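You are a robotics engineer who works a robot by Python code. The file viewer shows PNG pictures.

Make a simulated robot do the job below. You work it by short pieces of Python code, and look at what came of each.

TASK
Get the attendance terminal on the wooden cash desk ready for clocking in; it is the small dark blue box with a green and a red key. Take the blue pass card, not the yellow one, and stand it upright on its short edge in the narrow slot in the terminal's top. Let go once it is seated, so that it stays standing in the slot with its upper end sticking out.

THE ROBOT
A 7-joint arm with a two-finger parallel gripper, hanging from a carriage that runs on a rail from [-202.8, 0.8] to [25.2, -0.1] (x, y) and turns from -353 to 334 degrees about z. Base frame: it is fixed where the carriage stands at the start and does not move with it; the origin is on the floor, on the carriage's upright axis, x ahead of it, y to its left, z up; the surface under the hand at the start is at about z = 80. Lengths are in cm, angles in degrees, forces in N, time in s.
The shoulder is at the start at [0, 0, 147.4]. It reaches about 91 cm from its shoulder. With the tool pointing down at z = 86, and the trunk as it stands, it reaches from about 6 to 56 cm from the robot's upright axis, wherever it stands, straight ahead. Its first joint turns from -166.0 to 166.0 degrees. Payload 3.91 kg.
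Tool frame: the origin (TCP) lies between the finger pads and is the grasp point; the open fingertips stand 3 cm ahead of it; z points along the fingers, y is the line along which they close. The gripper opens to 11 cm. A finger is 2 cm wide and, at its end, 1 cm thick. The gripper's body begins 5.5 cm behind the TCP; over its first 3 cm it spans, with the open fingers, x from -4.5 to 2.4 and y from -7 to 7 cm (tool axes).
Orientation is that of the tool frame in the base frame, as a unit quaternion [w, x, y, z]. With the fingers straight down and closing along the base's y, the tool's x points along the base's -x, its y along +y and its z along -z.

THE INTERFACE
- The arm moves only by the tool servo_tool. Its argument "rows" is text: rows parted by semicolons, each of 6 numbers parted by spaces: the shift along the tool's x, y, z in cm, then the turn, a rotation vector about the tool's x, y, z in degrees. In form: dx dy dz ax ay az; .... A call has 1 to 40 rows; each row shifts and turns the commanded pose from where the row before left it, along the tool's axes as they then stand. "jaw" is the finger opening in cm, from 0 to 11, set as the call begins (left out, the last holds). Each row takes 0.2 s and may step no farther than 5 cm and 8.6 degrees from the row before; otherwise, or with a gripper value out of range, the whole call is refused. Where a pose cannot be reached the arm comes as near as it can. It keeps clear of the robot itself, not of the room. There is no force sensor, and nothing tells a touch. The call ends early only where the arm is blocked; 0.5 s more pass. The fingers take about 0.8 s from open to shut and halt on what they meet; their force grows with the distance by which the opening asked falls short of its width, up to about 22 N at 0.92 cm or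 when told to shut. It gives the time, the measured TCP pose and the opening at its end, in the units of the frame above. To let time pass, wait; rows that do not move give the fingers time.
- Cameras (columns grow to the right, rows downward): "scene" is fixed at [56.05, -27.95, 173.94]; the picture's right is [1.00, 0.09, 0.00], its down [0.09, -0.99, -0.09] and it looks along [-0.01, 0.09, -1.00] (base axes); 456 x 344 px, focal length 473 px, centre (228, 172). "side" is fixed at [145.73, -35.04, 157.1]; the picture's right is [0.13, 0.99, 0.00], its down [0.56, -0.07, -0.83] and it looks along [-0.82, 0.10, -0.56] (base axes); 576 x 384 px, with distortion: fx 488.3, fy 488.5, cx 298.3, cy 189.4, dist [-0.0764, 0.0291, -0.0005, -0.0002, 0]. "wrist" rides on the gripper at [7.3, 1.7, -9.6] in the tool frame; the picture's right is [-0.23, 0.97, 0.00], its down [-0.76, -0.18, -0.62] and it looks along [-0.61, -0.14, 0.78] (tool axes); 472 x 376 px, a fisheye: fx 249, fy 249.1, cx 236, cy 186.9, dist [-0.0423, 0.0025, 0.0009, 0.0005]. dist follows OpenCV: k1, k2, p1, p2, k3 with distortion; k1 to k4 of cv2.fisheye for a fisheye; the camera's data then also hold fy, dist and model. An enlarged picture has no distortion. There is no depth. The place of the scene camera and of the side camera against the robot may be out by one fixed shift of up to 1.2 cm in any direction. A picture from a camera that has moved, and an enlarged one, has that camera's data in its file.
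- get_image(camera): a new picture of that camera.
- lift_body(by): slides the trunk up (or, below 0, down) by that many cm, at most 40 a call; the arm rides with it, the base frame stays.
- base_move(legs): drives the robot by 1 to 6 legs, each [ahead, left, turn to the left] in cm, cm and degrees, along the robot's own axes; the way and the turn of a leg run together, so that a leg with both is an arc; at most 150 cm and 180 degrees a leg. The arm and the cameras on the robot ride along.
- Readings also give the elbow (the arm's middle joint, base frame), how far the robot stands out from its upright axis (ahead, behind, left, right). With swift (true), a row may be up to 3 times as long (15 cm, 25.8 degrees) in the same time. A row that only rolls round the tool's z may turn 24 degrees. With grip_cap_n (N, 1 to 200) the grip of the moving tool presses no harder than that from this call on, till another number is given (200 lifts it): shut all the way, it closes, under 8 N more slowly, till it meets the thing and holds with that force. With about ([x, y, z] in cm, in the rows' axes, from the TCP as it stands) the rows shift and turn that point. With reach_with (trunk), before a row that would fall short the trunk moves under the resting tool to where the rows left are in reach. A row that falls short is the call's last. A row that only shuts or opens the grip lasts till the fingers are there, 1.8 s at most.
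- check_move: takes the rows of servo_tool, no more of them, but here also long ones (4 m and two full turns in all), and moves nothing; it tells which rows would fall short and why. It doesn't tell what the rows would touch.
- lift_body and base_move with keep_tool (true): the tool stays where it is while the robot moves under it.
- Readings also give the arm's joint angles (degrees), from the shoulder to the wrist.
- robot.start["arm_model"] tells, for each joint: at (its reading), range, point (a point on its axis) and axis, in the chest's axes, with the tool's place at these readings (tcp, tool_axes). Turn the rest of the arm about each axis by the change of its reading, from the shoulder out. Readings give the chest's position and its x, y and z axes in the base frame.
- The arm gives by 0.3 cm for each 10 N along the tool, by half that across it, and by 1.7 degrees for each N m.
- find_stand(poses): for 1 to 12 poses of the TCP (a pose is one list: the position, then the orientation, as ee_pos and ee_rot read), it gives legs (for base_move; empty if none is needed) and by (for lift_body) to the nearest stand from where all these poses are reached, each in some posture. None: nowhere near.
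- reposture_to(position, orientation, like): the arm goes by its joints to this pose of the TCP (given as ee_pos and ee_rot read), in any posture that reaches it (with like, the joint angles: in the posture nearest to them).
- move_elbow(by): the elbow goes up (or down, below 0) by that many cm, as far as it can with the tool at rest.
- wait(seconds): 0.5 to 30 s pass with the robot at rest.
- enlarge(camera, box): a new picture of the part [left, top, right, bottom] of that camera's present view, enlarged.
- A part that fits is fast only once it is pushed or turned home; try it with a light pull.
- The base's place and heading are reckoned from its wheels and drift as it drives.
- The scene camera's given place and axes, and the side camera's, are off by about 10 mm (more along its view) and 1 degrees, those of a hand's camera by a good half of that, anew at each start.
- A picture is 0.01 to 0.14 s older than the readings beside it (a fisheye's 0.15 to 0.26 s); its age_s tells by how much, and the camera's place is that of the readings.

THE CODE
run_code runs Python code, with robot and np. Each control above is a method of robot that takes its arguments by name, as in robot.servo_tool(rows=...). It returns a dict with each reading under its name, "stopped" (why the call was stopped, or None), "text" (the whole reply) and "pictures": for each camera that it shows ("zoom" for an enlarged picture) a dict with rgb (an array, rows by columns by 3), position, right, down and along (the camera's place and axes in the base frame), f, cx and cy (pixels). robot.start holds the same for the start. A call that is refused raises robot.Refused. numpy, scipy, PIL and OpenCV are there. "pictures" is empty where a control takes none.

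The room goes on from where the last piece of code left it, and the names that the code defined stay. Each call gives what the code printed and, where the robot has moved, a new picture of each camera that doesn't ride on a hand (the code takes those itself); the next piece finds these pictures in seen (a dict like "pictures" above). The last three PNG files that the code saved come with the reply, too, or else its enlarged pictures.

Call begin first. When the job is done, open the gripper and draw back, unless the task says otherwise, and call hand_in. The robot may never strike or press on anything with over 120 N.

Request:
begin()

```text
The code runs in /workdir/runs/start0.
time_s: 0.0
ee_pos: [48.81, -23.66, 108.62]
ee_rot: [0.0, 0.0, 1.0, -0.001]
opening: 11.02
joint angles: [25.0, 30.5, 1.3, 83.2, -0.7, -113.7, -26.4]
elbow: [19.08, -9.11, 118.63]
trunk travel left (down, up): [-39.6, 18.4]
robot x, y, heading: [-0.03, -0.06, 0.0]
stands out: [54.2, 9.7, 9.4, 30.7]
chest position: [-0.0, 0.1, 147.37]
chest axes: [[1.0, 0.0, 0.0], [0.0, 1.0, 0.0], [0.0, 0.0, 1.0]]
at 0 s; pictures: scene, side
```

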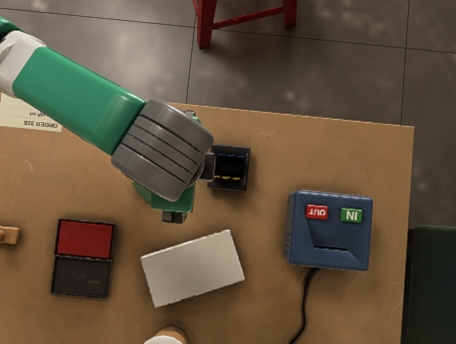

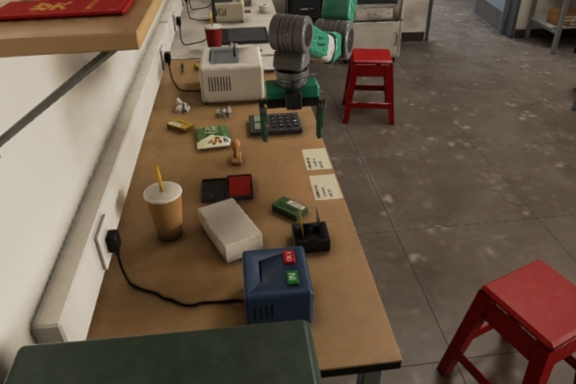

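```python
import numpy as np, cv2, json
from PIL import Image
print({k:v for k,v in robot.start.items() if k not in('pictures',)})
for k,v in robot.start['pictures'].items():
    print(k,{a:b for a,b in v.items() if a!='rgb'})
def save(p,name,scale=1):
    im=Image.fromarray(p['rgb'].astype(np.uint8))
    if scale!=1: im=im.resize((im.width*scale,im.height*scale),Image.LANCZOS)
    im.save(name)
def meta(p): return {a:b for a,b in p.items() if a!='rgb'}
r=robot.get_image(camera='wrist'); w0=r['pictures']['wrist']; print(meta(w0)); save(w0,'w.png',2)
r=robot.enlarge(camera='scene',box=[190,120,390,290]); z1=r['pictures']['zoom']; print(meta(z1),z1['rgb'].shape); save(z1,'z1.png')
r=robot.enlarge(camera='side',box=[230,185,360,330]); z2=r['pictures']['zoom']; print(meta(z2),z2['rgb'].shape); save(z2,'z2.png')
```

```text
{'stopped': None, 'text': 'time_s: 0.0\nee_pos: [48.81, -23.66, 108.62]\nee_rot: [0.0, 0.0, 1.0, -0.001]\nopening: 11.02\njoint angles: [25.0, 30.5, 1.3, 83.2, -0.7, -113.7, -26.4]\nelbow: [19.08, -9.11, 118.63]\ntrunk travel left (down, up): [-39.6, 18.4]\nrobot x, y, heading: [-0.03, -0.06, 0.0]\nstands out: [54.2, 9.7, 9.4, 30.7]\nchest position: [-0.0, 0.1, 147.37]\nchest axes: [[1.0, 0.0, 0.0], [0.0, 1.0, 0.0], [0.0, 0.0, 1.0]]', 'time_s': 0.0, 'ee_pos': [48.81, -23.66, 108.62], 'ee_rot': [0.0, 0.0, 1.0, -0.001], 'opening': 11.02, 'joint angles': [25.0, 30.5, 1.3, 83.2, -0.7, -113.7, -26.4], 'elbow': [19.08, -9.11, 118.63], 'trunk travel left (down, up)': [-39.6, 18.4], 'robot x, y, heading': [-0.03, -0.06, 0.0], 'stands out': [54.2, 9.7, 9.4, 30.7], 'chest position': [-0.0, 0.1, 147.37], 'chest axes': [[1.0, 0.0, 0.0], [0.0, 1.0, 0.0], [0.0, 0.0, 1.0]], 'arm_model': {'at': [24.96, 30.51, 1.34, 83.2, -0.74, -113.7, -26.42], 'range': [[-164.0, 164.0],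 [-66.0, 124.0], [-147.0, 147.0], [2.0, 147.0], [-164.0, 164.0], [-115.0, 115.0], [-172.0, 172.0]], 'point': [[0.0, 0.0, 10.28], [0.0, 0.0, 0.0], [4.91, -2.28, -9.19], [19.26, -9.06, -28.73], [29.67, -14.18, -27.74], [48.88, -23.71, -18.32], [48.88, -23.71, -25.32]], 'axis': [[0.0, 0.0, -1.0], [-0.4219, -0.9066, 0.0], [0.4603, -0.2142, -0.8616], [-0.4401, -0.8979, -0.0119], [0.8201, -0.4073, 0.4019], [-0.4448, -0.8956, 0.0], [-0.0001, 0.0001, -1.0]], 'slides': [False, False, False, False, False, False, False], 'tcp': [48.87, -23.71, -38.82], 'tool_axes': [[-1.0, -0.0002, 0.0001], [-0.0002, 1.0, 0.0001], [-0.0001, 0.0001, -1.0]]}}
scene {'position': array([ 56.05, -27.95, 173.94]), 'right': array([0.9961, 0.0882, 0.    ]), 'down': array([ 0.0879, -0.9924, -0.0857]), 'along': array([-0.0076,  0.0853, -0.9963]), 'f': 472.6, 'cx': 228.0, 'cy': 172.0, 'age_s': 0.119}
wrist {'position': array([ 41.68, -21.98, 118.04]), 'right': array([0.2249, 0.9744, 0.    ]), 'down': array([ 0.7627, -0.176 ,  0.6223]), 'along': array([ 0.6065, -0.1399, -0.7827]), 'f': 249.0, 'cx': 236.0, 'cy': 186.9, 'fy': 249.1, 'dist': array([-0.0423,  0.0025,  0.0009,  0.0005]), 'model': 'fisheye', 'age_s': 0.224}
side {'position': array([145.73, -35.04, 157.1 ]), 'right': array([0.1266, 0.992 , 0.    ]), 'down': array([ 0.5551, -0.0708, -0.8288]), 'along': array([-0.8221,  0.1049, -0.5596]), 'f': 488.3, 'cx': 298.3, 'cy': 189.4, 'fy': 488.5, 'dist': array([-0.0764,  0.0291, -0.0005, -0.0002,  0.    ]), 'model': 'radial', 'age_s': 0.119}
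{'position': array([ 41.68, -21.98, 118.04]), 'right': array([0.2249, 0.9744, 0.    ]), 'down': array([ 0.7627, -0.176 ,  0.6223]), 'along': array([ 0.6065, -0.1399, -0.7827]), 'f': 249.0, 'cx': 236.0, 'cy': 186.9, 'fy': 249.1, 'dist': array([-0.0423,  0.0025,  0.0009,  0.0005]), 'model': 'fisheye', 'age_s': 0.224}
{'position': array([ 56.05, -27.95, 173.94]), 'right': array([0.9961, 0.0882, 0.    ]), 'down': array([ 0.0879, -0.9924, -0.0857]), 'along': array([-0.0076,  0.0853, -0.9963]), 'f': 956.3, 'cx': 102.5, 'cy': 105.2, 'age_s': 0.119} (344, 456, 3)
{'position': array([145.73, -35.04, 157.1 ]), 'right': array([0.1266, 0.992 , 0.    ]), 'down': array([ 0.5551, -0.0708, -0.8288]), 'along': array([-0.8221,  0.1049, -0.5596]), 'f': 1284.0, 'cx': 296.6, 'cy': 11.4, 'age_s': 0.119} (384, 576, 3)
at 0 s; pictures: w.png, z1.png, z2.png
```

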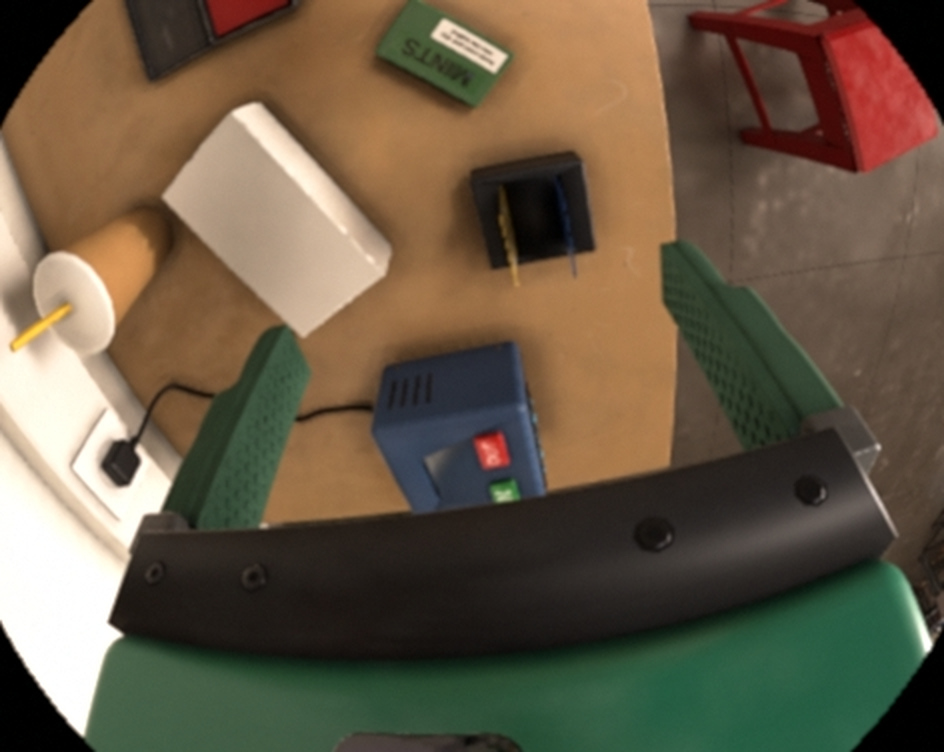

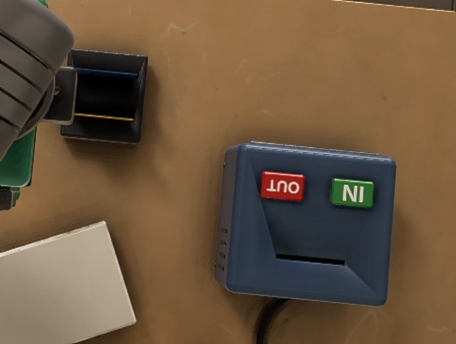

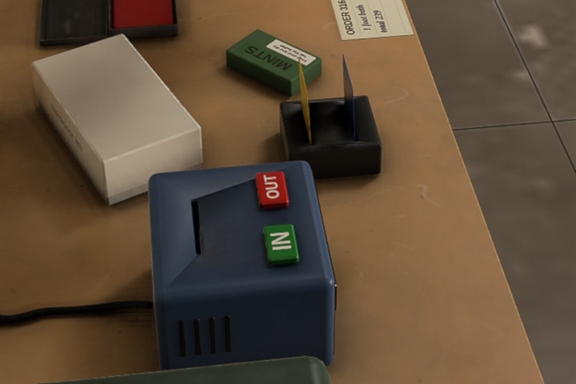

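```python
r=robot.enlarge(camera='scene',box=[195,135,271,201]); z1=r['pictures']['zoom']; print(meta(z1),z1['rgb'].shape); save(z1,'z1.png',2)
r=robot.enlarge(camera='scene',box=[280,185,385,275]); z2=r['pictures']['zoom']; print(meta(z2),z2['rgb'].shape); save(z2,'z2.png',2)
r=robot.enlarge(camera='side',box=[265,196,361,260]); z3=r['pictures']['zoom']; print(meta(z3),z3['rgb'].shape); save(z3,'z3.png',2)
```

```text
{'position': array([ 56.05, -27.95, 173.94]), 'right': array([0.9961, 0.0882, 0.    ]), 'down': array([ 0.0879, -0.9924, -0.0857]), 'along': array([-0.0076,  0.0853, -0.9963]), 'f': 2463.1, 'cx': 201.9, 'cy': 192.8, 'age_s': 0.119} (344, 456, 3)
{'position': array([ 56.05, -27.95, 173.94]), 'right': array([0.9961, 0.0882, 0.    ]), 'down': array([ 0.0879, -0.9924, -0.0857]), 'along': array([-0.0076,  0.0853, -0.9963]), 'f': 1806.3, 'cx': -171.4, 'cy': -49.7, 'age_s': 0.119} (344, 456, 3)
{'position': array([145.73, -35.04, 157.1 ]), 'right': array([0.1266, 0.992 , 0.    ]), 'down': array([ 0.5551, -0.0708, -0.8288]), 'along': array([-0.8221,  0.1049, -0.5596]), 'f': 2922.1, 'cx': 199.5, 'cy': -39.7, 'age_s': 0.119} (384, 576, 3)
at 0 s; pictures: z1.png, z2.png, z3.png
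```

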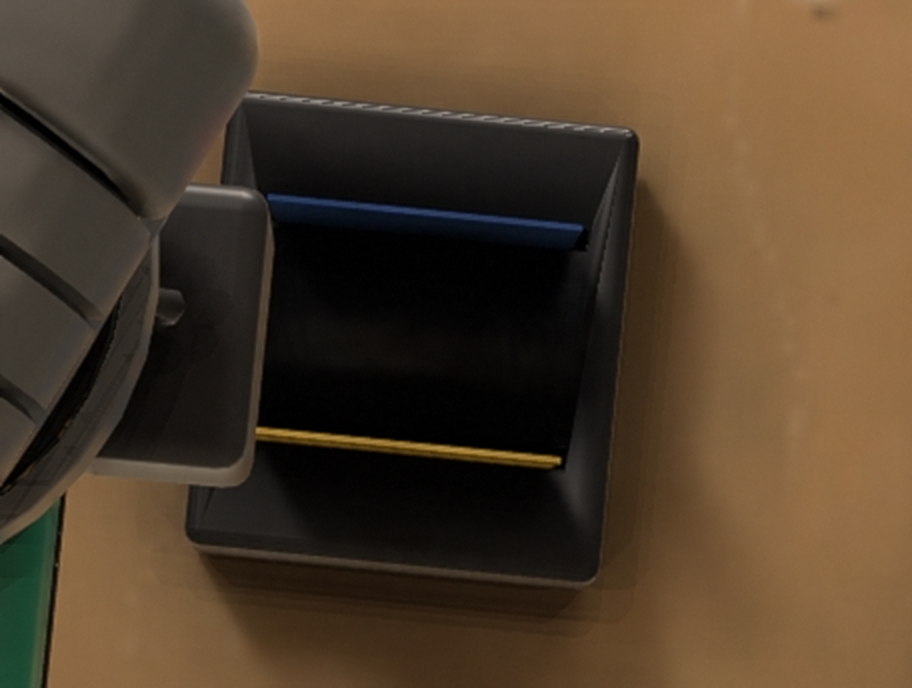

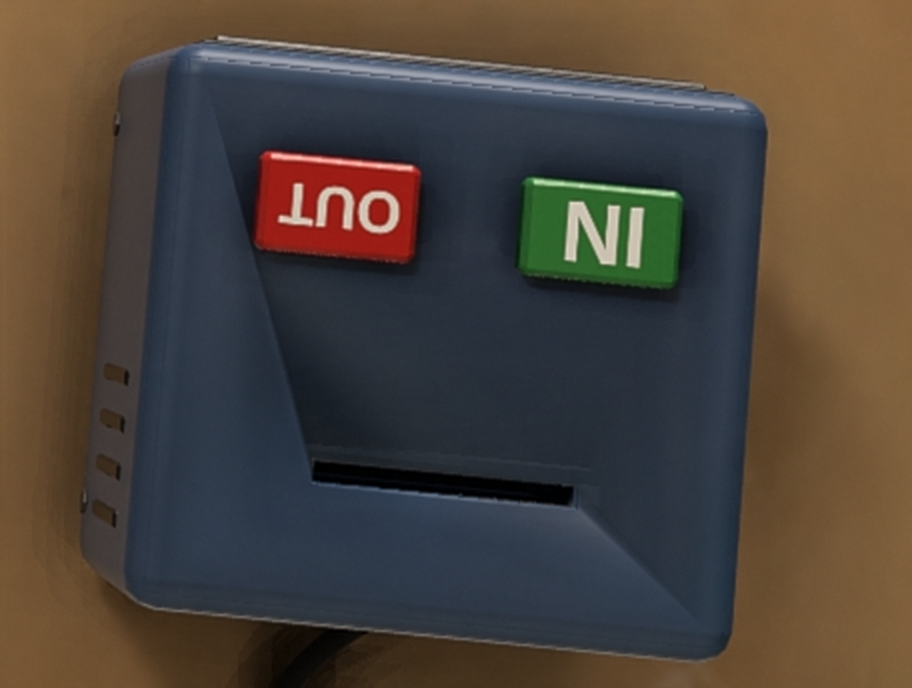

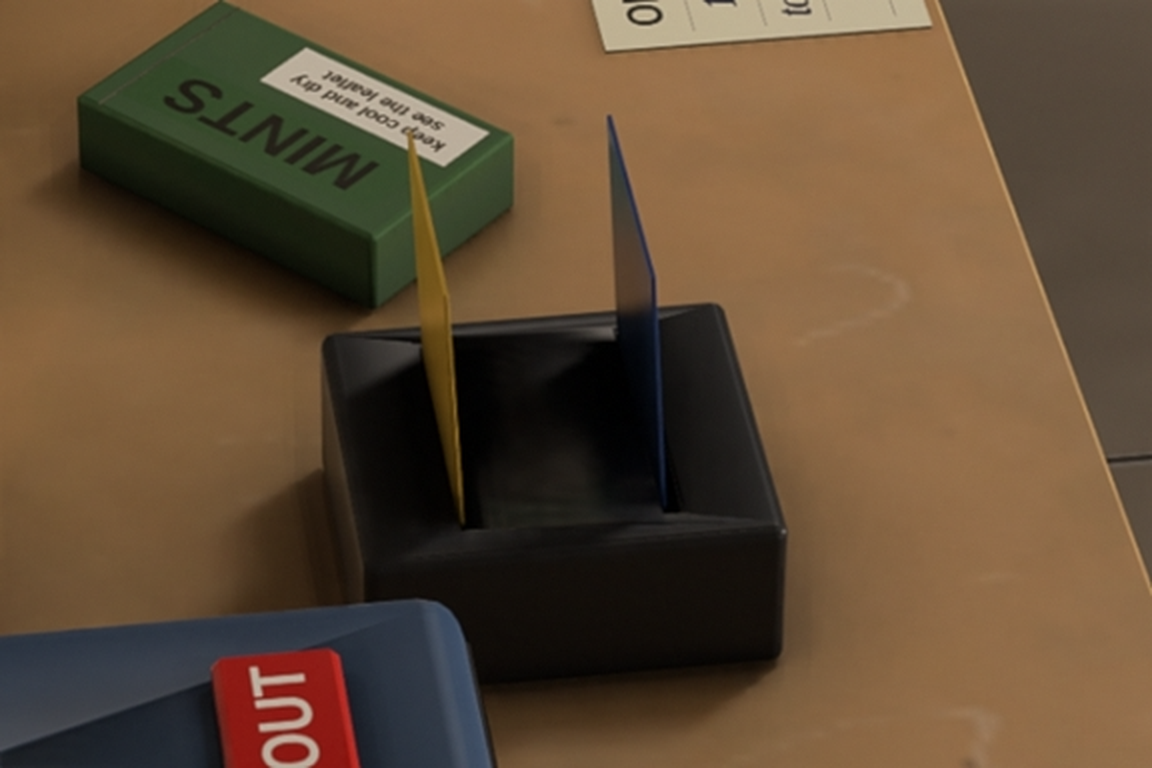

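```python
from scipy.spatial.transform import Rotation as Rot
def ray(p,u,v):
    f=p['f'];fy=p.get('fy',f)
    x=(u-p['cx'])/f;y=(v-p['cy'])/fy
    m=p.get('model')
    if m=='fisheye':
        K=np.array([[f,0,p['cx']],[0,fy,p['cy']],[0,0,1.]])
        x,y=cv2.fisheye.undistortPoints(np.array([[[u,v]]],float),K,np.array(p['dist'],float))[0,0]
    elif m=='radial':
        K=np.array([[f,0,p['cx']],[0,fy,p['cy']],[0,0,1.]])
        x,y=cv2.undistortPoints(np.array([[[u,v]]],float),K,np.array(p['dist'],float))[0,0]
    d=x*np.array(p['right'])+y*np.array(p['down'])+np.array(p['along'])
    return np.array(p['position'],float),d/np.linalg.norm(d)
def tri(*rays):
    A=np.zeros((3,3));b=np.zeros(3)
    for o,d in rays:
        M=np.eye(3)-np.outer(d,d);A+=M;b+=M@o
    X=np.linalg.solve(A,b)
    return X,[float(np.linalg.norm(np.cross(X-o,d))) for o,d in rays]
def atz(r,z):
    o,d=r;return o+d*(z-o[2])/d[2]
def proj(p,X):
    X=np.array(X,float)-p['position']
    c=np.array([X@p['right'],X@p['down'],X@p['along']])
    f=p['f'];fy=p.get('fy',f);m=p.get('model')
    x,y=c[0]/c[2],c[1]/c[2]
    if m=='fisheye':
        r=np.hypot(c[0],c[1]);th=np.arctan2(r,c[2]);k=p['dist']
        td=th*(1+k[0]*th**2+k[1]*th**4+k[2]*th**6+k[3]*th**8)
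        x,y=c[0]/r*td,c[1]/r*td
    elif m=='radial':
        k=p['dist'];r2=x*x+y*y;s=1+k[0]*r2+k[1]*r2*r2
        x,y=x*s+2*k[2]*x*y+k[3]*(r2+2*x*x),y*s+k[2]*(r2+2*y*y)+2*k[3]*x*y
    return np.array([p['cx']+f*x,p['cy']+fy*y])
np.set_printoptions(precision=3,suppress=True)
print(tri(ray(z1,268/2,194/2),ray(z3,610/2,116/2)))
print(tri(ray(z1,583/2,226/2),ray(z3,654/2,277/2)))
print('yellow',tri(ray(z1,560/2,460/2),ray(z3,447/2,295/2)))
print('holder',tri(ray(z1,636/2,130/2),ray(z3,785/2,530/2)))
print('holder',tri(ray(z1,596/2,580/2),ray(z3,366/2,565/2)))
r=robot.enlarge(camera='side',box=[230,240,326,304]); z4=r['pictures']['zoom']; save(z4,'z4.png',2)
r=robot.enlarge(camera='wrist',box=[220,60,320,150]); z5=r['pictures']['zoom']; save(z5,'z5.png',2);print(meta(z5))
```

```text
(array([ 52.693, -18.229,  88.748]), [0.6977933548147278, 0.6977933548147265])
(array([ 58.198, -18.287,  88.904]), [0.6616829542749115, 0.6616829542749095])
yellow (array([ 58.16 , -22.325,  88.803]), [0.6146299502732689, 0.6146299502732692])
holder (array([ 59.172, -15.71 ,  83.163]), [0.6561478235001946, 0.6561478235001944])
holder (array([ 59.16 , -24.041,  83.097]), [0.5968773016206892, 0.5968773016206943])
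{'position': array([ 41.68, -21.98, 118.04]), 'right': array([0.225, 0.974, 0.   ]), 'down': array([ 0.763, -0.176,  0.622]), 'along': array([ 0.607, -0.14 , -0.783]), 'f': 1012.3, 'cx': 72.1, 'cy': 613.2, 'age_s': 0.224}
at 0 s; pictures: z4.png, z5.png
```

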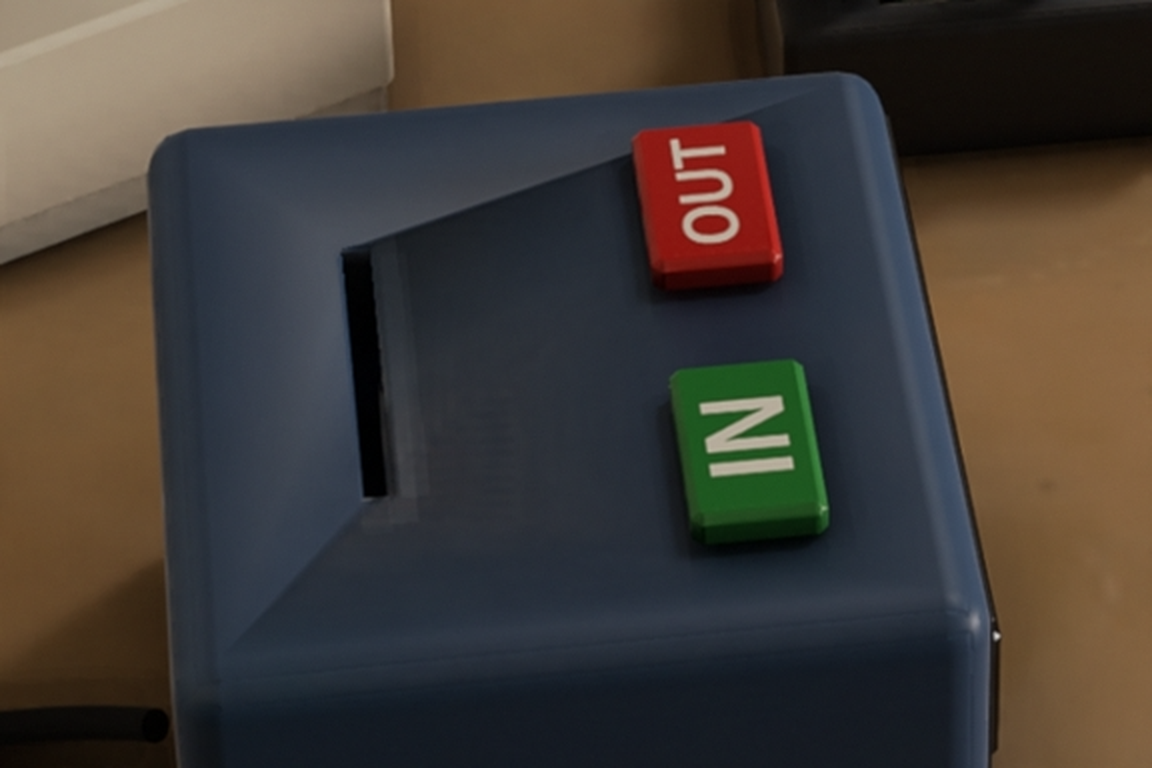

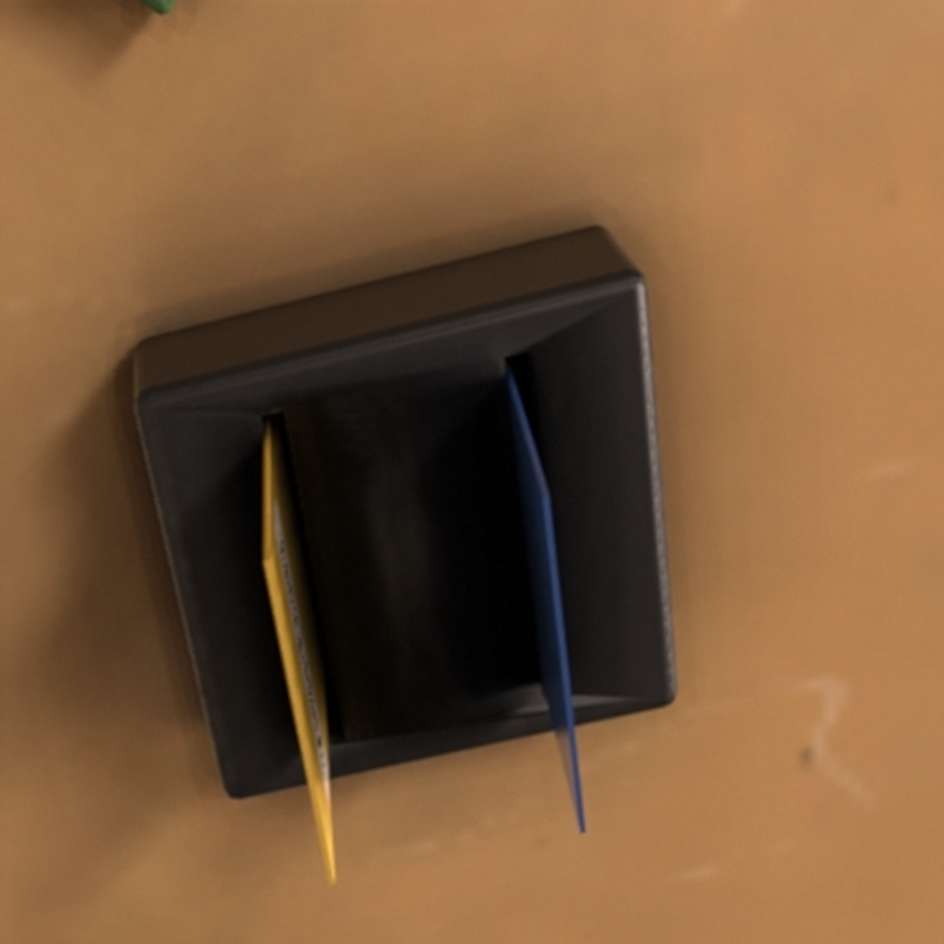

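```python
for a,b in [((313,459),(372,252)),((573,485),(386,495)),((573,506),(363,497)),((313,480),(343,254))]:
    print(tri(ray(z2,a[0]/2,a[1]/2),ray(z4,b[0]/2,b[1]/2)))
print('wrist-scene', tri(ray(z1,268/2,194/2),ray(z5,547/2,492/2)), tri(ray(z1,583/2,226/2),ray(z5,583/2,831/2)))
print('wrist-side', tri(ray(z3,610/2,116/2),ray(z5,547/2,492/2)), tri(ray(z3,654/2,277/2),ray(z5,583/2,831/2)))
q=[0,0,1,0]
print(robot.find_stand(poses=[[55.5,-18.3,88]+q,[55.5,-18.3,108]+q,[75,-34,108]+q,[75,-34,94]+q])['text'])
```

```text
(array([ 71.609, -32.771,  89.722]), [0.4767989491886882, 0.47679894918868104])
(array([ 77.585, -32.871,  89.888]), [0.5216902184691425, 0.5216902184691514])
(array([ 77.612, -33.295,  89.919]), [0.46975815811674004, 0.4697581581167302])
(array([ 71.638, -33.257,  89.757]), [0.4850669796524693, 0.48506697965245404])
wrist-scene (array([ 52.73 , -17.999,  88.373]), [0.5121957155485537, 0.5121957155485556]) (array([ 58.262, -18.05 ,  88.488]), [0.47405775289423463, 0.47405775289423446])
wrist-side (array([ 52.578, -18.728,  88.642]), [0.18175503735342677, 0.18175503735341986]) (array([ 58.044, -18.742,  88.766]), [0.1816547781469245, 0.18165477814692144])
legs: [[24.91, -0.1, 0.0]]
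by: -20.0
at 0 s; pictures: scene, side
```

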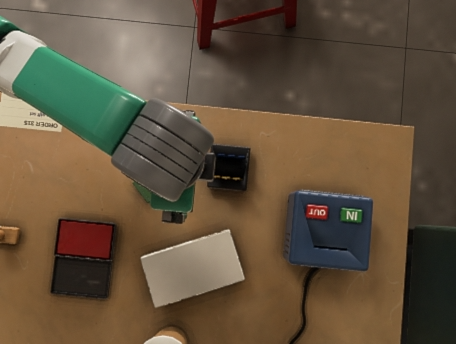

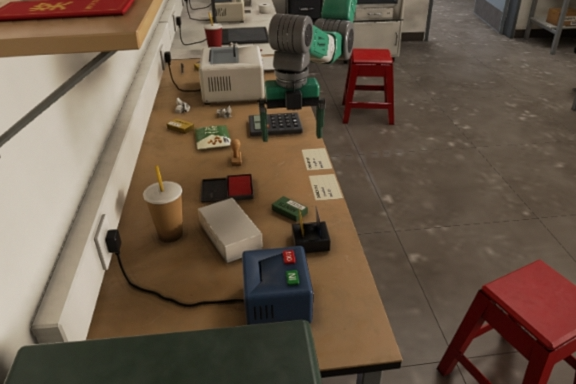

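```python
S0=robot.start['pictures']['scene'];D0=robot.start['pictures']['side']
print('cabinet corner',tri(ray(S0,411,227),ray(D0,308,321)))
print('desk corner',tri(ray(S0,413,127),ray(D0,401,361)))
print('cup', atz(ray(D0,170,232),80))
AM=robot.start['arm_model']
def fk(q,chest):
    T=np.eye(4);pts=[]
    for i in range(7):
        a=np.array(AM['axis'][i]);a/=np.linalg.norm(a);p=np.array(AM['point'][i])
        pts.append(T[:3,:3]@p+T[:3,3]+chest)
        R=Rot.from_rotvec(a*np.radians(q[i]-AM['at'][i])).as_matrix()
        M=np.eye(4);M[:3,:3]=R;M[:3,3]=p-R@p;T=T@M
    return T[:3,:3]@np.array(AM['tcp'])+T[:3,3]+chest, T[:3,:3]@np.array(AM['tool_axes']).T, pts
from scipy.optimize import least_squares
lo=np.array([r[0] for r in AM['range']]);hi=np.array([r[1] for r in AM['range']])
def ik(pos,R,chest,q0):
    q0=np.array(q0,float)
    def f(q):
        p,Rr,_=fk(q,chest)
        return np.r_[p-pos,Rot.from_matrix(R.T@Rr).as_rotvec()*57.3,0.004*(q-q0)]
    s=least_squares(f,np.clip(q0,lo+.01,hi-.01),bounds=(lo,hi))
    return s.x,np.linalg.norm(s.fun[:6])
Rdown=np.diag([-1.,1,-1])
def Rt(tilt=0,yaw=0,roll=0):
    # tilt>0: fingers lean to +x
    return (Rot.from_euler('z',yaw,degrees=True)*Rot.from_euler('x',roll,degrees=True)*Rot.from_euler('y',-tilt,degrees=True)).as_matrix()@Rdown
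for tilt in (0,15):
  for dz in (0,-5,-10,-15,-20):
    print('tilt',tilt,'dz',dz)
    for pos in ([55.4,-18.3,89.5],[55.4,-18.3,101],[74.6,-33,101],[74.6,-33,93]):
        ch=np.array([24.9,0,147.4+dz]);q,e=ik(np.array(pos),Rt(tilt),ch,AM['at'])
        print('  ',pos,q.round(0),round(e,2),fk(q,ch)[2][3].round(0))
```

```text
cabinet corner (array([ 88.504, -26.823,  90.097]), [0.8018710226142498, 0.8018710226142423])
desk corner (array([91.588, -8.092, 79.726]), [0.5674084046633037, 0.5674084046633048])
cup [ 47.351 -54.969  80.   ]
tilt 0 dz 0
   [55.4, -18.3, 89.5] [ 27.  -4.   4.  98.   0. -93. -31.] 0.0 [ 26.  -1. 112.]
   [55.4, -18.3, 101] [  27.   -2.    4.  115.    0. -113.  -31.] 0.0 [ 27.  -1. 112.]
   [74.6, -33, 101] [ 33.  38.   2.  57.  -1. -96. -34.] 0.0 [ 46. -14. 122.]
   [74.6, -33, 93] [ 33.  42.   2.  38.  -1. -80. -34.] 0.01 [ 47. -14. 123.]
tilt 0 dz -5
   [55.4, -18.3, 89.5] [  27.   -4.    4.  106.    0. -102.  -31.] 0.0 [ 26.  -1. 107.]
   [55.4, -18.3, 101] [ -68.  -25.   84.  120.   27. -115.   -3.] 0.02 [ 23. -15. 110.]
   [74.6, -33, 101] [  32.   39.    2.   64.   -1. -103.  -34.] 0.0 [ 46. -14. 117.]
   [74.6, -33, 93] [ 33.  39.   2.  52.  -1. -90. -34.] 0.0 [ 46. -14. 117.]
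tilt 0 dz -10
   [55.4, -18.3, 89.5] [  27.   -3.    4.  113.    0. -110.  -31.] 0.0 [ 27.  -1. 102.]
   [55.4, -18.3, 101] [ -76.  -38.   87.  125.   43. -115.   11.] 0.01 [ 23. -22. 109.]
   [74.6, -33, 101] [  33.   41.    2.   70.   -1. -110.  -34.] 0.0 [ 47. -14. 113.]
   [74.6, -33, 93] [ 32.  38.   2.  60.  -1. -99. -34.] 0.0 [ 46. -14. 112.]
tilt 0 dz -15
   [55.4, -18.3, 89.5] [  23.   -2.    8.  117.    0. -115.  -31.] 1.81 [27. -2. 97.]
   [55.4, -18.3, 101] [ -81.  -48.   91.  128.   56. -115.   21.] 0.01 [ 24. -27. 109.]
   [74.6, -33, 101] [  19.   46.   25.   73.  -20. -115.  -46.] 0.01 [ 51. -11. 110.]
   [74.6, -33, 93] [  32.   40.    2.   67.   -1. -106.  -34.] 0.0 [ 46. -14. 107.]
tilt 0 dz -20
   [55.4, -18.3, 89.5] [ -74.  -35.   86.  124.   39. -115.    8.] 0.01 [ 23. -20.  98.]
   [55.4, -18.3, 101] [ -34.   57.   84.  131.  -67. -115.  -90.] 0.01 [ 52.  14. 108.]
   [74.6, -33, 101] [   8.   56.   45.   75.  -40. -115.  -57.] 0.01 [ 55.  -7. 110.]
   [74.6, -33, 93] [  33.   42.    2.   71.   -1. -113.  -34.] 0.0 [ 47. -14. 103.]
tilt 15 dz 0
   [55.4, -18.3, 89.5] [ 30. -12.   5. 104.  10. -80. -35.] 0.0 [ 22.   1. 112.]
   [55.4, -18.3, 101] [ 30. -10.   5. 121.  10. -99. -33.] 0.0 [ 23.   1. 112.]
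   [74.6, -33, 101] [ 33.  30.   6.  71.   6. -89. -38.] 0.0 [ 42. -12. 118.]
   [74.6, -33, 93] [ 33.  30.   6.  56.   6. -75. -40.] 0.0 [ 42. -12. 119.]
tilt 15 dz -5
   [55.4, -18.3, 89.5] [ 30. -12.   5. 112.  10. -88. -34.] 0.0 [ 22.   1. 107.]
   [55.4, -18.3, 101] [  30.   -7.    6.  127.   10. -108.  -31.] 0.0 [ 24.  -0. 107.]
   [74.6, -33, 101] [ 32.  31.   6.  77.   6. -96. -37.] 0.0 [ 43. -12. 114.]
   [74.6, -33, 93] [ 33.  29.   6.  66.   6. -84. -39.] 0.0 [ 42. -12. 113.]
tilt 15 dz -10
   [55.4, -18.3, 89.5] [ 30. -10.   5. 119.  10. -96. -33.] 0.0 [ 22.   1. 102.]
   [55.4, -18.3, 101] [ -39.   -8.   70.  132.   17. -115.  -22.] 0.06 [ 24.  -5. 102.]
   [74.6, -33, 101] [  32.   33.    6.   82.    6. -103.  -36.] 0.0 [ 44. -12. 110.]
   [74.6, -33, 93] [ 33.  30.   6.  74.   6. -92. -38.] 0.0 [ 42. -12. 108.]
tilt 15 dz -15
   [55.4, -18.3, 89.5] [  30.   -8.    6.  125.   10. -105.  -32.] 0.0 [24.  0. 97.]
   [55.4, -18.3, 101] [ -67.  -28.   91.  136.   37. -115.    1.] 0.02 [ 22. -17. 101.]
   [74.6, -33, 101] [  32.   36.    6.   85.    6. -110.  -35.] 0.0 [ 45. -13. 106.]
   [74.6, -33, 93] [ 32.  32.   6.  79.   6. -99. -37.] 0.0 [ 43. -12. 104.]
tilt 15 dz -20
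   [55.4, -18.3, 89.5] [  30.   -4.    6.  131.   10. -114.  -31.] 0.0 [26. -1. 92.]
   [55.4, -18.3, 101] [ -75.  -40.   98.  138.   51. -115.   14.] 0.01 [ 22. -23. 101.]
   [74.6, -33, 101] [  39.   40.   -4.   88.   12. -115.  -30.] 0.01 [ 45. -16. 103.]
   [74.6, -33, 93] [  32.   34.    6.   84.    6. -106.  -36.] 0.0 [ 44. -13. 100.]
at 0 s; pictures: none, as the robot has not moved
```

```python
r=robot.base_move(legs=[[24.5,0,0]]);print(r['text'])
r=robot.get_image(camera='wrist'); w=r['pictures']['wrist']; print(meta(w)); save(w,'w.png',2)
```

```text
time_s: 2.0
ee_pos: [73.61, -23.6, 108.51]
ee_rot: [0.0, -0.002, 1.0, -0.001]
opening: 11.02
joint angles: [25.0, 30.5, 1.3, 83.2, -0.7, -113.7, -26.4]
elbow: [44.01, -8.98, 118.42]
trunk travel left (down, up): [-39.6, 18.4]
robot x, y, heading: [24.45, -0.32, 0.3]
stands out: [54.2, 9.7, 9.4, 30.7]
chest position: [24.75, 0.01, 147.3]
chest axes: [[1.0, 0.0037, 0.0], [-0.0037, 1.0, 0.0], [0.0, 0.0, 1.0]]
{'position': array([ 66.41, -22.06, 118.1 ]), 'right': array([ 0.221,  0.975, -0.   ]), 'down': array([ 0.763, -0.173,  0.622]), 'along': array([ 0.607, -0.138, -0.783]), 'f': 249.0, 'cx': 236.0, 'cy': 186.9, 'fy': 249.1, 'dist': array([-0.042,  0.003,  0.001,  0.001]), 'model': 'fisheye', 'age_s': 0.209}
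at 2 s; pictures: scene, side, w.png
```

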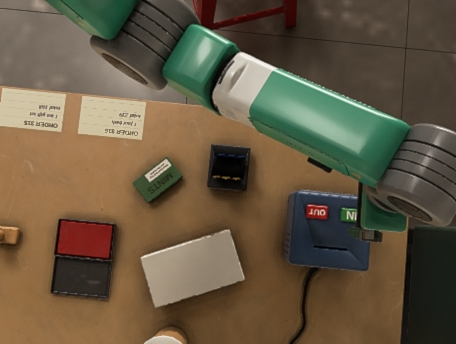

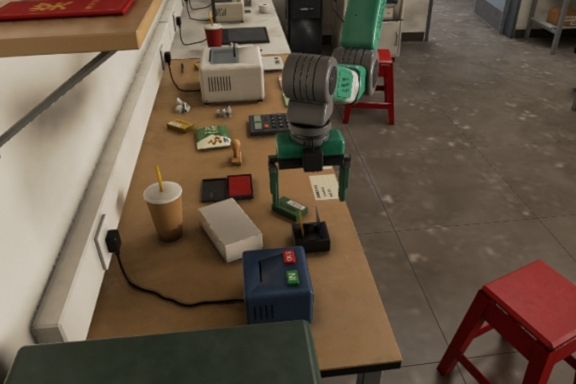

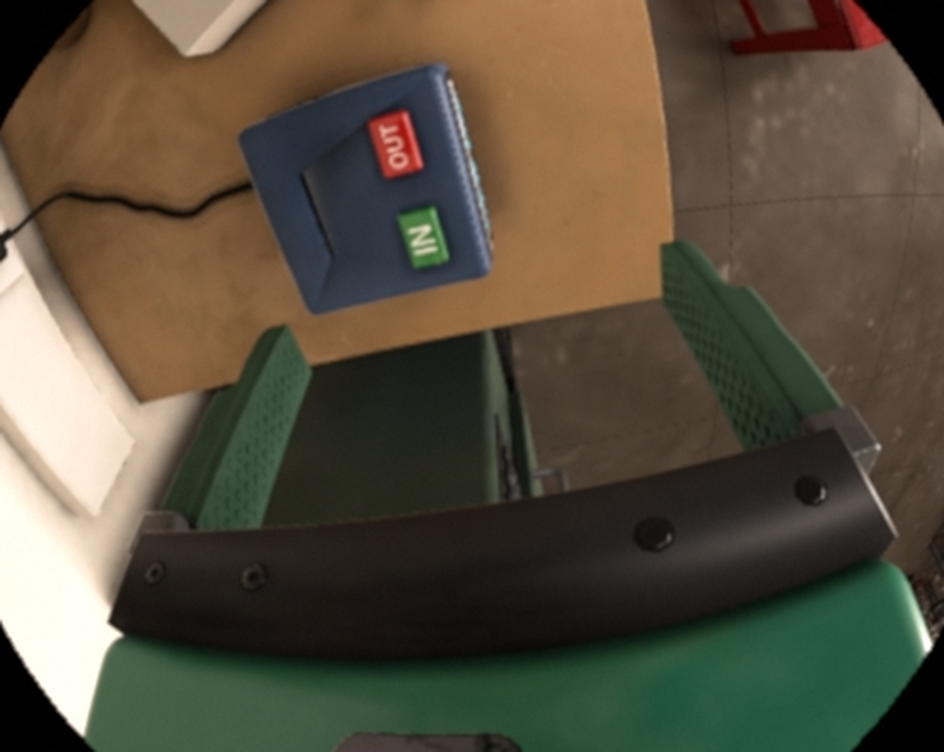

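```python
state={'r':r}
def q2R(q): return Rot.from_quat([q[1],q[2],q[3],q[0]]).as_matrix()
def pose(r=None):
    r=r or state['r']; return np.array(r['ee_pos'],float),q2R(r['ee_rot'])
def refresh():
    r=robot.get_image(camera='wrist')
    if 'ee_pos' in r: state['r']=r
    return r
def mkrows(p0,R0,p1,R1,step=2.0,astep=5):
    rv=Rot.from_matrix(R0.T@R1).as_rotvec()
    n=int(max(1,np.ceil(np.linalg.norm(p1-p0)/step),np.ceil(np.degrees(np.linalg.norm(rv))/astep)))
    rows=[];R=R0.copy()
    for i in range(n):
        d=R.T@(p1-p0)/n
        rows.append(list(d)+list(np.degrees(rv)/n))
        R=R@Rot.from_rotvec(rv/n).as_matrix()
    return rows
def fmt(rows): return '; '.join(' '.join('%.4f'%x for x in row) for row in rows)
def show(r):
    p,R=pose(r)
    e=Rot.from_matrix(R@Rdown.T).as_rotvec(degrees=True)
    print('t',r['time_s'],'pos',p,'rot',e.round(2),'open',r['opening'],'stop',r['stopped'],'q',r['joint angles'],'chest',r['chest position'])
def goto(p1,R1=None,step=2.0,astep=5,**kw):
    p0,R0=pose()
    if R1 is None:R1=Rdown
    r=robot.servo_tool(rows=fmt(mkrows(p0,R0,np.array(p1,float),R1,step,astep)),**kw)
    state['r']=r;show(r);return r
def shift(d,rv=(0,0,0),n=1,**kw):
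    p0,R0=pose()
    row=list(R0.T@np.array(d,float)/n)+list(R0.T@np.array(rv,float)/n)
    r=robot.servo_tool(rows=fmt([row]*n),**kw);state['r']=r;show(r);return r
def wz(box):
    r=robot.enlarge(camera='wrist',box=[int(b) for b in box]);return r['pictures']['zoom']
def wimg():
    return robot.get_image(camera='wrist')['pictures']['wrist']
def wzat(X,half=50,cam='wrist'):
    w=robot.get_image(camera=cam)['pictures'][cam];u,v=proj(w,X);H,W=w['rgb'].shape[:2]
    u=np.clip(u,half,W-half);v=np.clip(v,half,H-half)
    return w,robot.enlarge(camera=cam,box=[int(u-half),int(v-half),int(u+half),int(v+half)])['pictures']['zoom']
r=robot.wait(seconds=0.5);state['r']=r;show(r)
print([k for k in robot.get_image(camera='wrist').keys()])
r=goto([74.6,-33,100]);print(r['text'])
r=robot.wait(seconds=0.5);state['r']=r;show(r)
SL=np.array([74.6,-33,89.8])
w,z=wzat(SL,55);save(w,'w.png',2);save(z,'z.png',2);print(meta(w),meta(z))
views=[dict(r=state['r'],w=w,z=z)]
```

```text
t 2.5 pos [ 73.66 -23.6  108.51] rot [-0.11  0.    0.23] open 11.02 stop None q [25.0, 30.5, 1.3, 83.2, -0.7, -113.7, -26.4] chest [24.8, -0.0, 147.3]
['stopped', 'text', 'taken', 'pictures']
t 4.3 pos [ 74.67 -33.17  99.79] rot [0.   0.11 0.23] open 11.02 stop None q [32.5, 39.1, 2.5, 54.2, -1.5, -93.4, -34.5] chest [24.82, -0.04, 147.37]
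time_s: 4.3
ee_pos: [74.67, -33.17, 99.79]
ee_rot: [-0.001, -0.002, 1.0, 0.0]
opening: 11.02
joint angles: [32.5, 39.1, 2.5, 54.2, -1.5, -93.4, -34.5]
elbow: [45.82, -14.05, 122.18]
joints allow a turn about the tool's z of: [220.0, -150.0]
trunk travel left (down, up): [-39.6, 18.4]
robot x, y, heading: [25.03, -0.18, 0.3]
stands out: [55.2, 10.0, 9.8, 40.2]
chest position: [24.82, -0.04, 147.37]
chest axes: [[1.0, 0.0037, 0.0], [-0.0037, 1.0, 0.0], [0.0, 0.0, 1.0]]
t 4.8 pos [ 74.68 -33.13  99.79] rot [-0.11  0.    0.23] open 11.02 stop None q [32.4, 39.0, 2.4, 54.4, -1.5, -93.4, -34.4] chest [24.82, -0.04, 147.37]
{'position': array([ 67.48, -31.42, 109.5 ]), 'right': array([0.223, 0.975, 0.   ]), 'down': array([ 0.763, -0.174,  0.623]), 'along': array([ 0.607, -0.138, -0.782]), 'f': 249.0, 'cx': 236.0, 'cy': 186.9, 'fy': 249.1, 'dist': array([-0.042,  0.003,  0.001,  0.001]), 'model': 'fisheye', 'age_s': 0.224} {'position': array([ 67.48, -31.42, 109.5 ]), 'right': array([0.223, 0.975, 0.   ]), 'down': array([ 0.763, -0.174,  0.623]), 'along': array([ 0.607, -0.138, -0.782]), 'f': 903.2, 'cx': 235.8, 'cy': 558.9, 'age_s': 0.224}
at 5 s; pictures: scene, side, w.png, z.png
```

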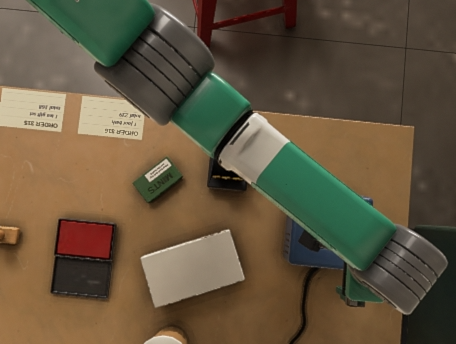

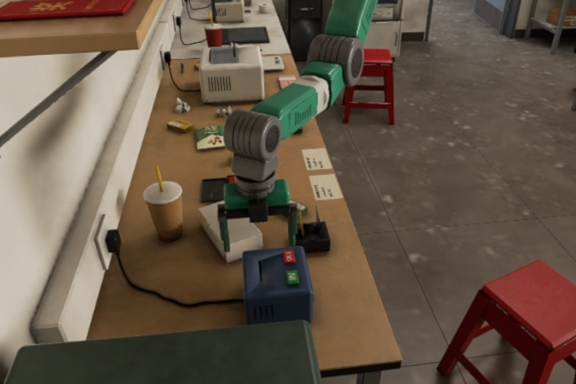

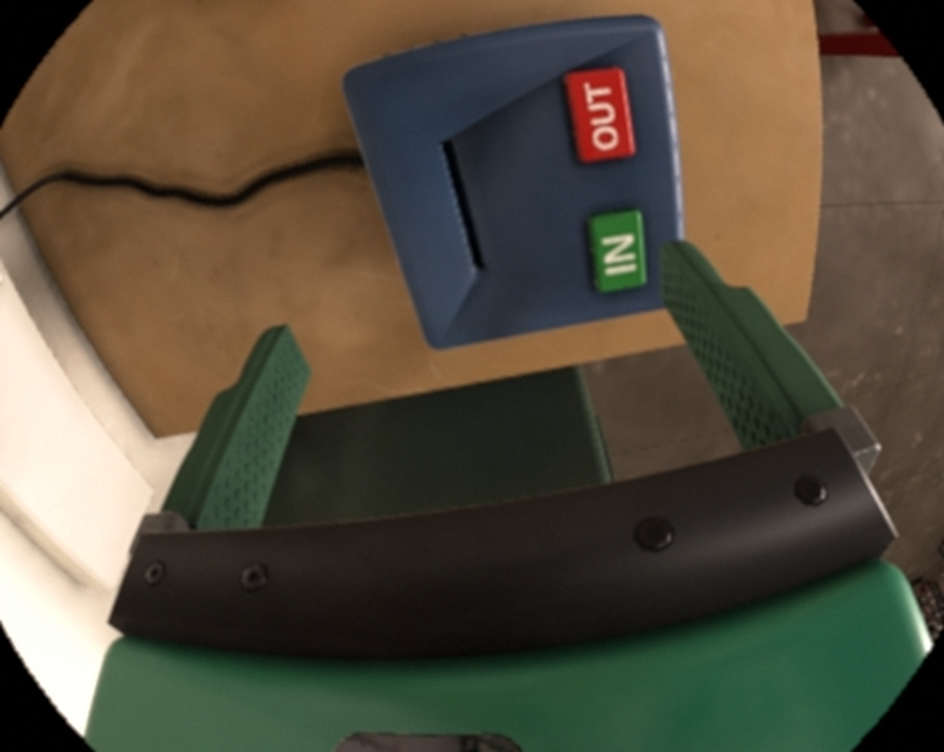

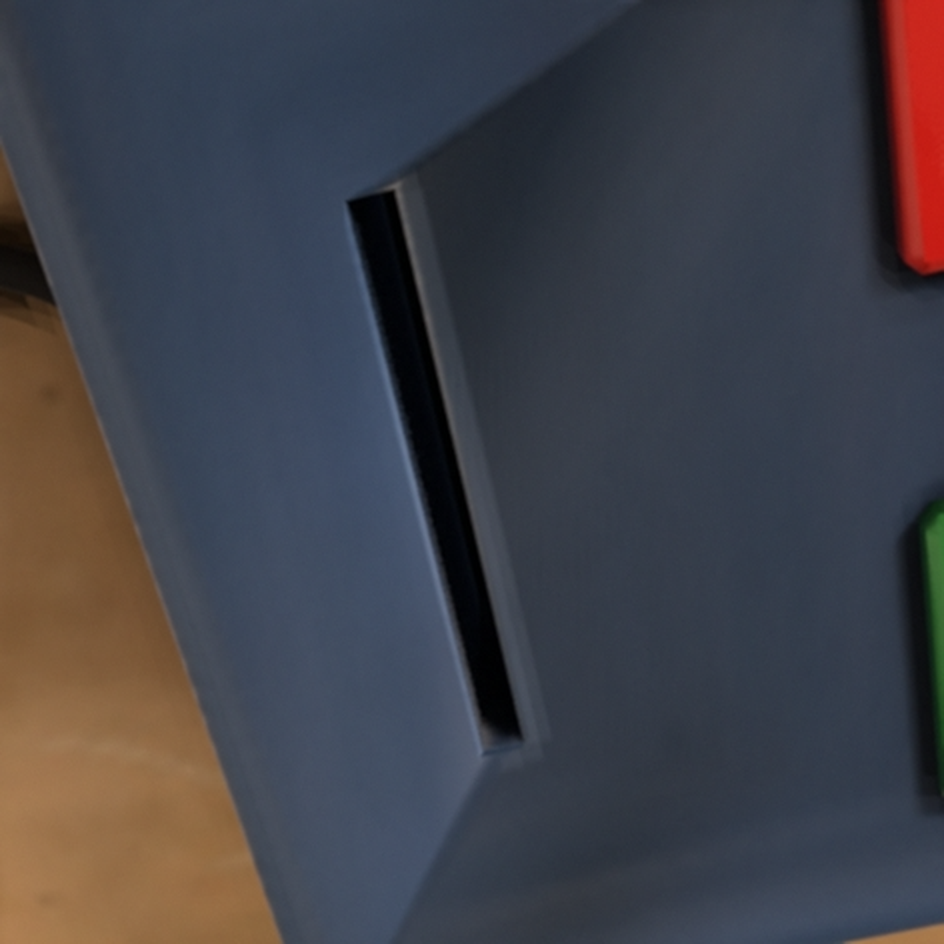

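```python
def view(X,half=55):
    r=robot.wait(seconds=0.5);state['r']=r;show(r)
    w,z=wzat(X,half);return dict(r=r,w=w,z=z)
for pos,yaw in [([78,-34.7,99],0),([70,-31,97],0),([74.6,-33,98],60),([74.6,-33,98],-60)]:
    goto(pos,Rt(0,yaw),astep=8);views.append(view(SL,60))
def sheet(ps,name,cols=2,scale=1,gamma=1):
    ims=[cv2.resize(p['rgb'],None,fx=scale,fy=scale,interpolation=cv2.INTER_CUBIC) for p in ps]
    while len(ims)%cols: ims.append(np.zeros_like(ims[0]))
    a=np.vstack([np.hstack(ims[i:i+cols]) for i in range(0,len(ims),cols)])
    if gamma!=1:a=(255*(a/255.)**gamma).astype(np.uint8)
    Image.fromarray(a).save(name)
sheet([v['z'] for v in views[1:3]],'a.png',2,2,0.7);sheet([v['z'] for v in views[3:5]],'b.png',2,2,0.7);sheet([v['w'] for v in views[1:5]],'c.png')
```

```text
t 5.7 pos [ 77.97 -34.65  99.08] rot [ 0.    0.23 -0.34] open 11.02 stop None q [32.5, 50.8, 2.4, 31.8, -1.9, -82.8, -33.2] chest [24.8, -0.03, 147.37]
t 6.2 pos [ 78.   -34.66  99.1 ] rot [ 0.    0.23 -0.34] open 11.02 stop None q [32.5, 50.7, 2.4, 32.0, -1.8, -82.8, -33.2] chest [24.82, -0.04, 147.37]
t 7.7 pos [ 70.1  -31.    96.97] rot [ 0.23 -0.23 -0.11] open 11.02 stop None q [32.8, 28.4, 2.9, 67.2, -1.1, -95.5, -35.2] chest [24.83, -0.04, 147.38]
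t 8.2 pos [ 70.09 -31.    96.97] rot [ 0.23 -0.11 -0.11] open 11.02 stop None q [32.8, 28.5, 2.9, 67.1, -1.1, -95.5, -35.2] chest [24.82, -0.04, 147.37]
t 10.3 pos [ 74.49 -32.89  98.14] rot [-0.12 -0.12 60.51] open 11.02 stop None q [37.6, 38.7, -8.2, 52.4, 5.1, -90.8, -91.3] chest [24.82, -0.04, 147.37]
t 10.8 pos [ 74.52 -32.96  98.08] rot [ 0.    0.   60.41] open 11.02 stop None q [37.6, 38.8, -8.2, 52.2, 5.1, -90.7, -91.3] chest [24.82, -0.04, 147.37]
t 14.4 pos [ 74.6  -33.03  97.86] rot [  0.    -0.24 -60.51] open 11.02 stop None q [27.2, 39.1, 13.7, 51.8, -8.5, -89.9, 22.8] chest [24.82, -0.04, 147.37]
t 14.9 pos [ 74.6  -33.01  97.85] rot [  0.    -0.24 -60.41] open 11.02 stop None q [27.2, 39.1, 13.6, 51.8, -8.5, -89.9, 22.6] chest [24.82, -0.04, 147.37]
at 15 s; pictures: scene, side, a.png, b.png, c.png
```

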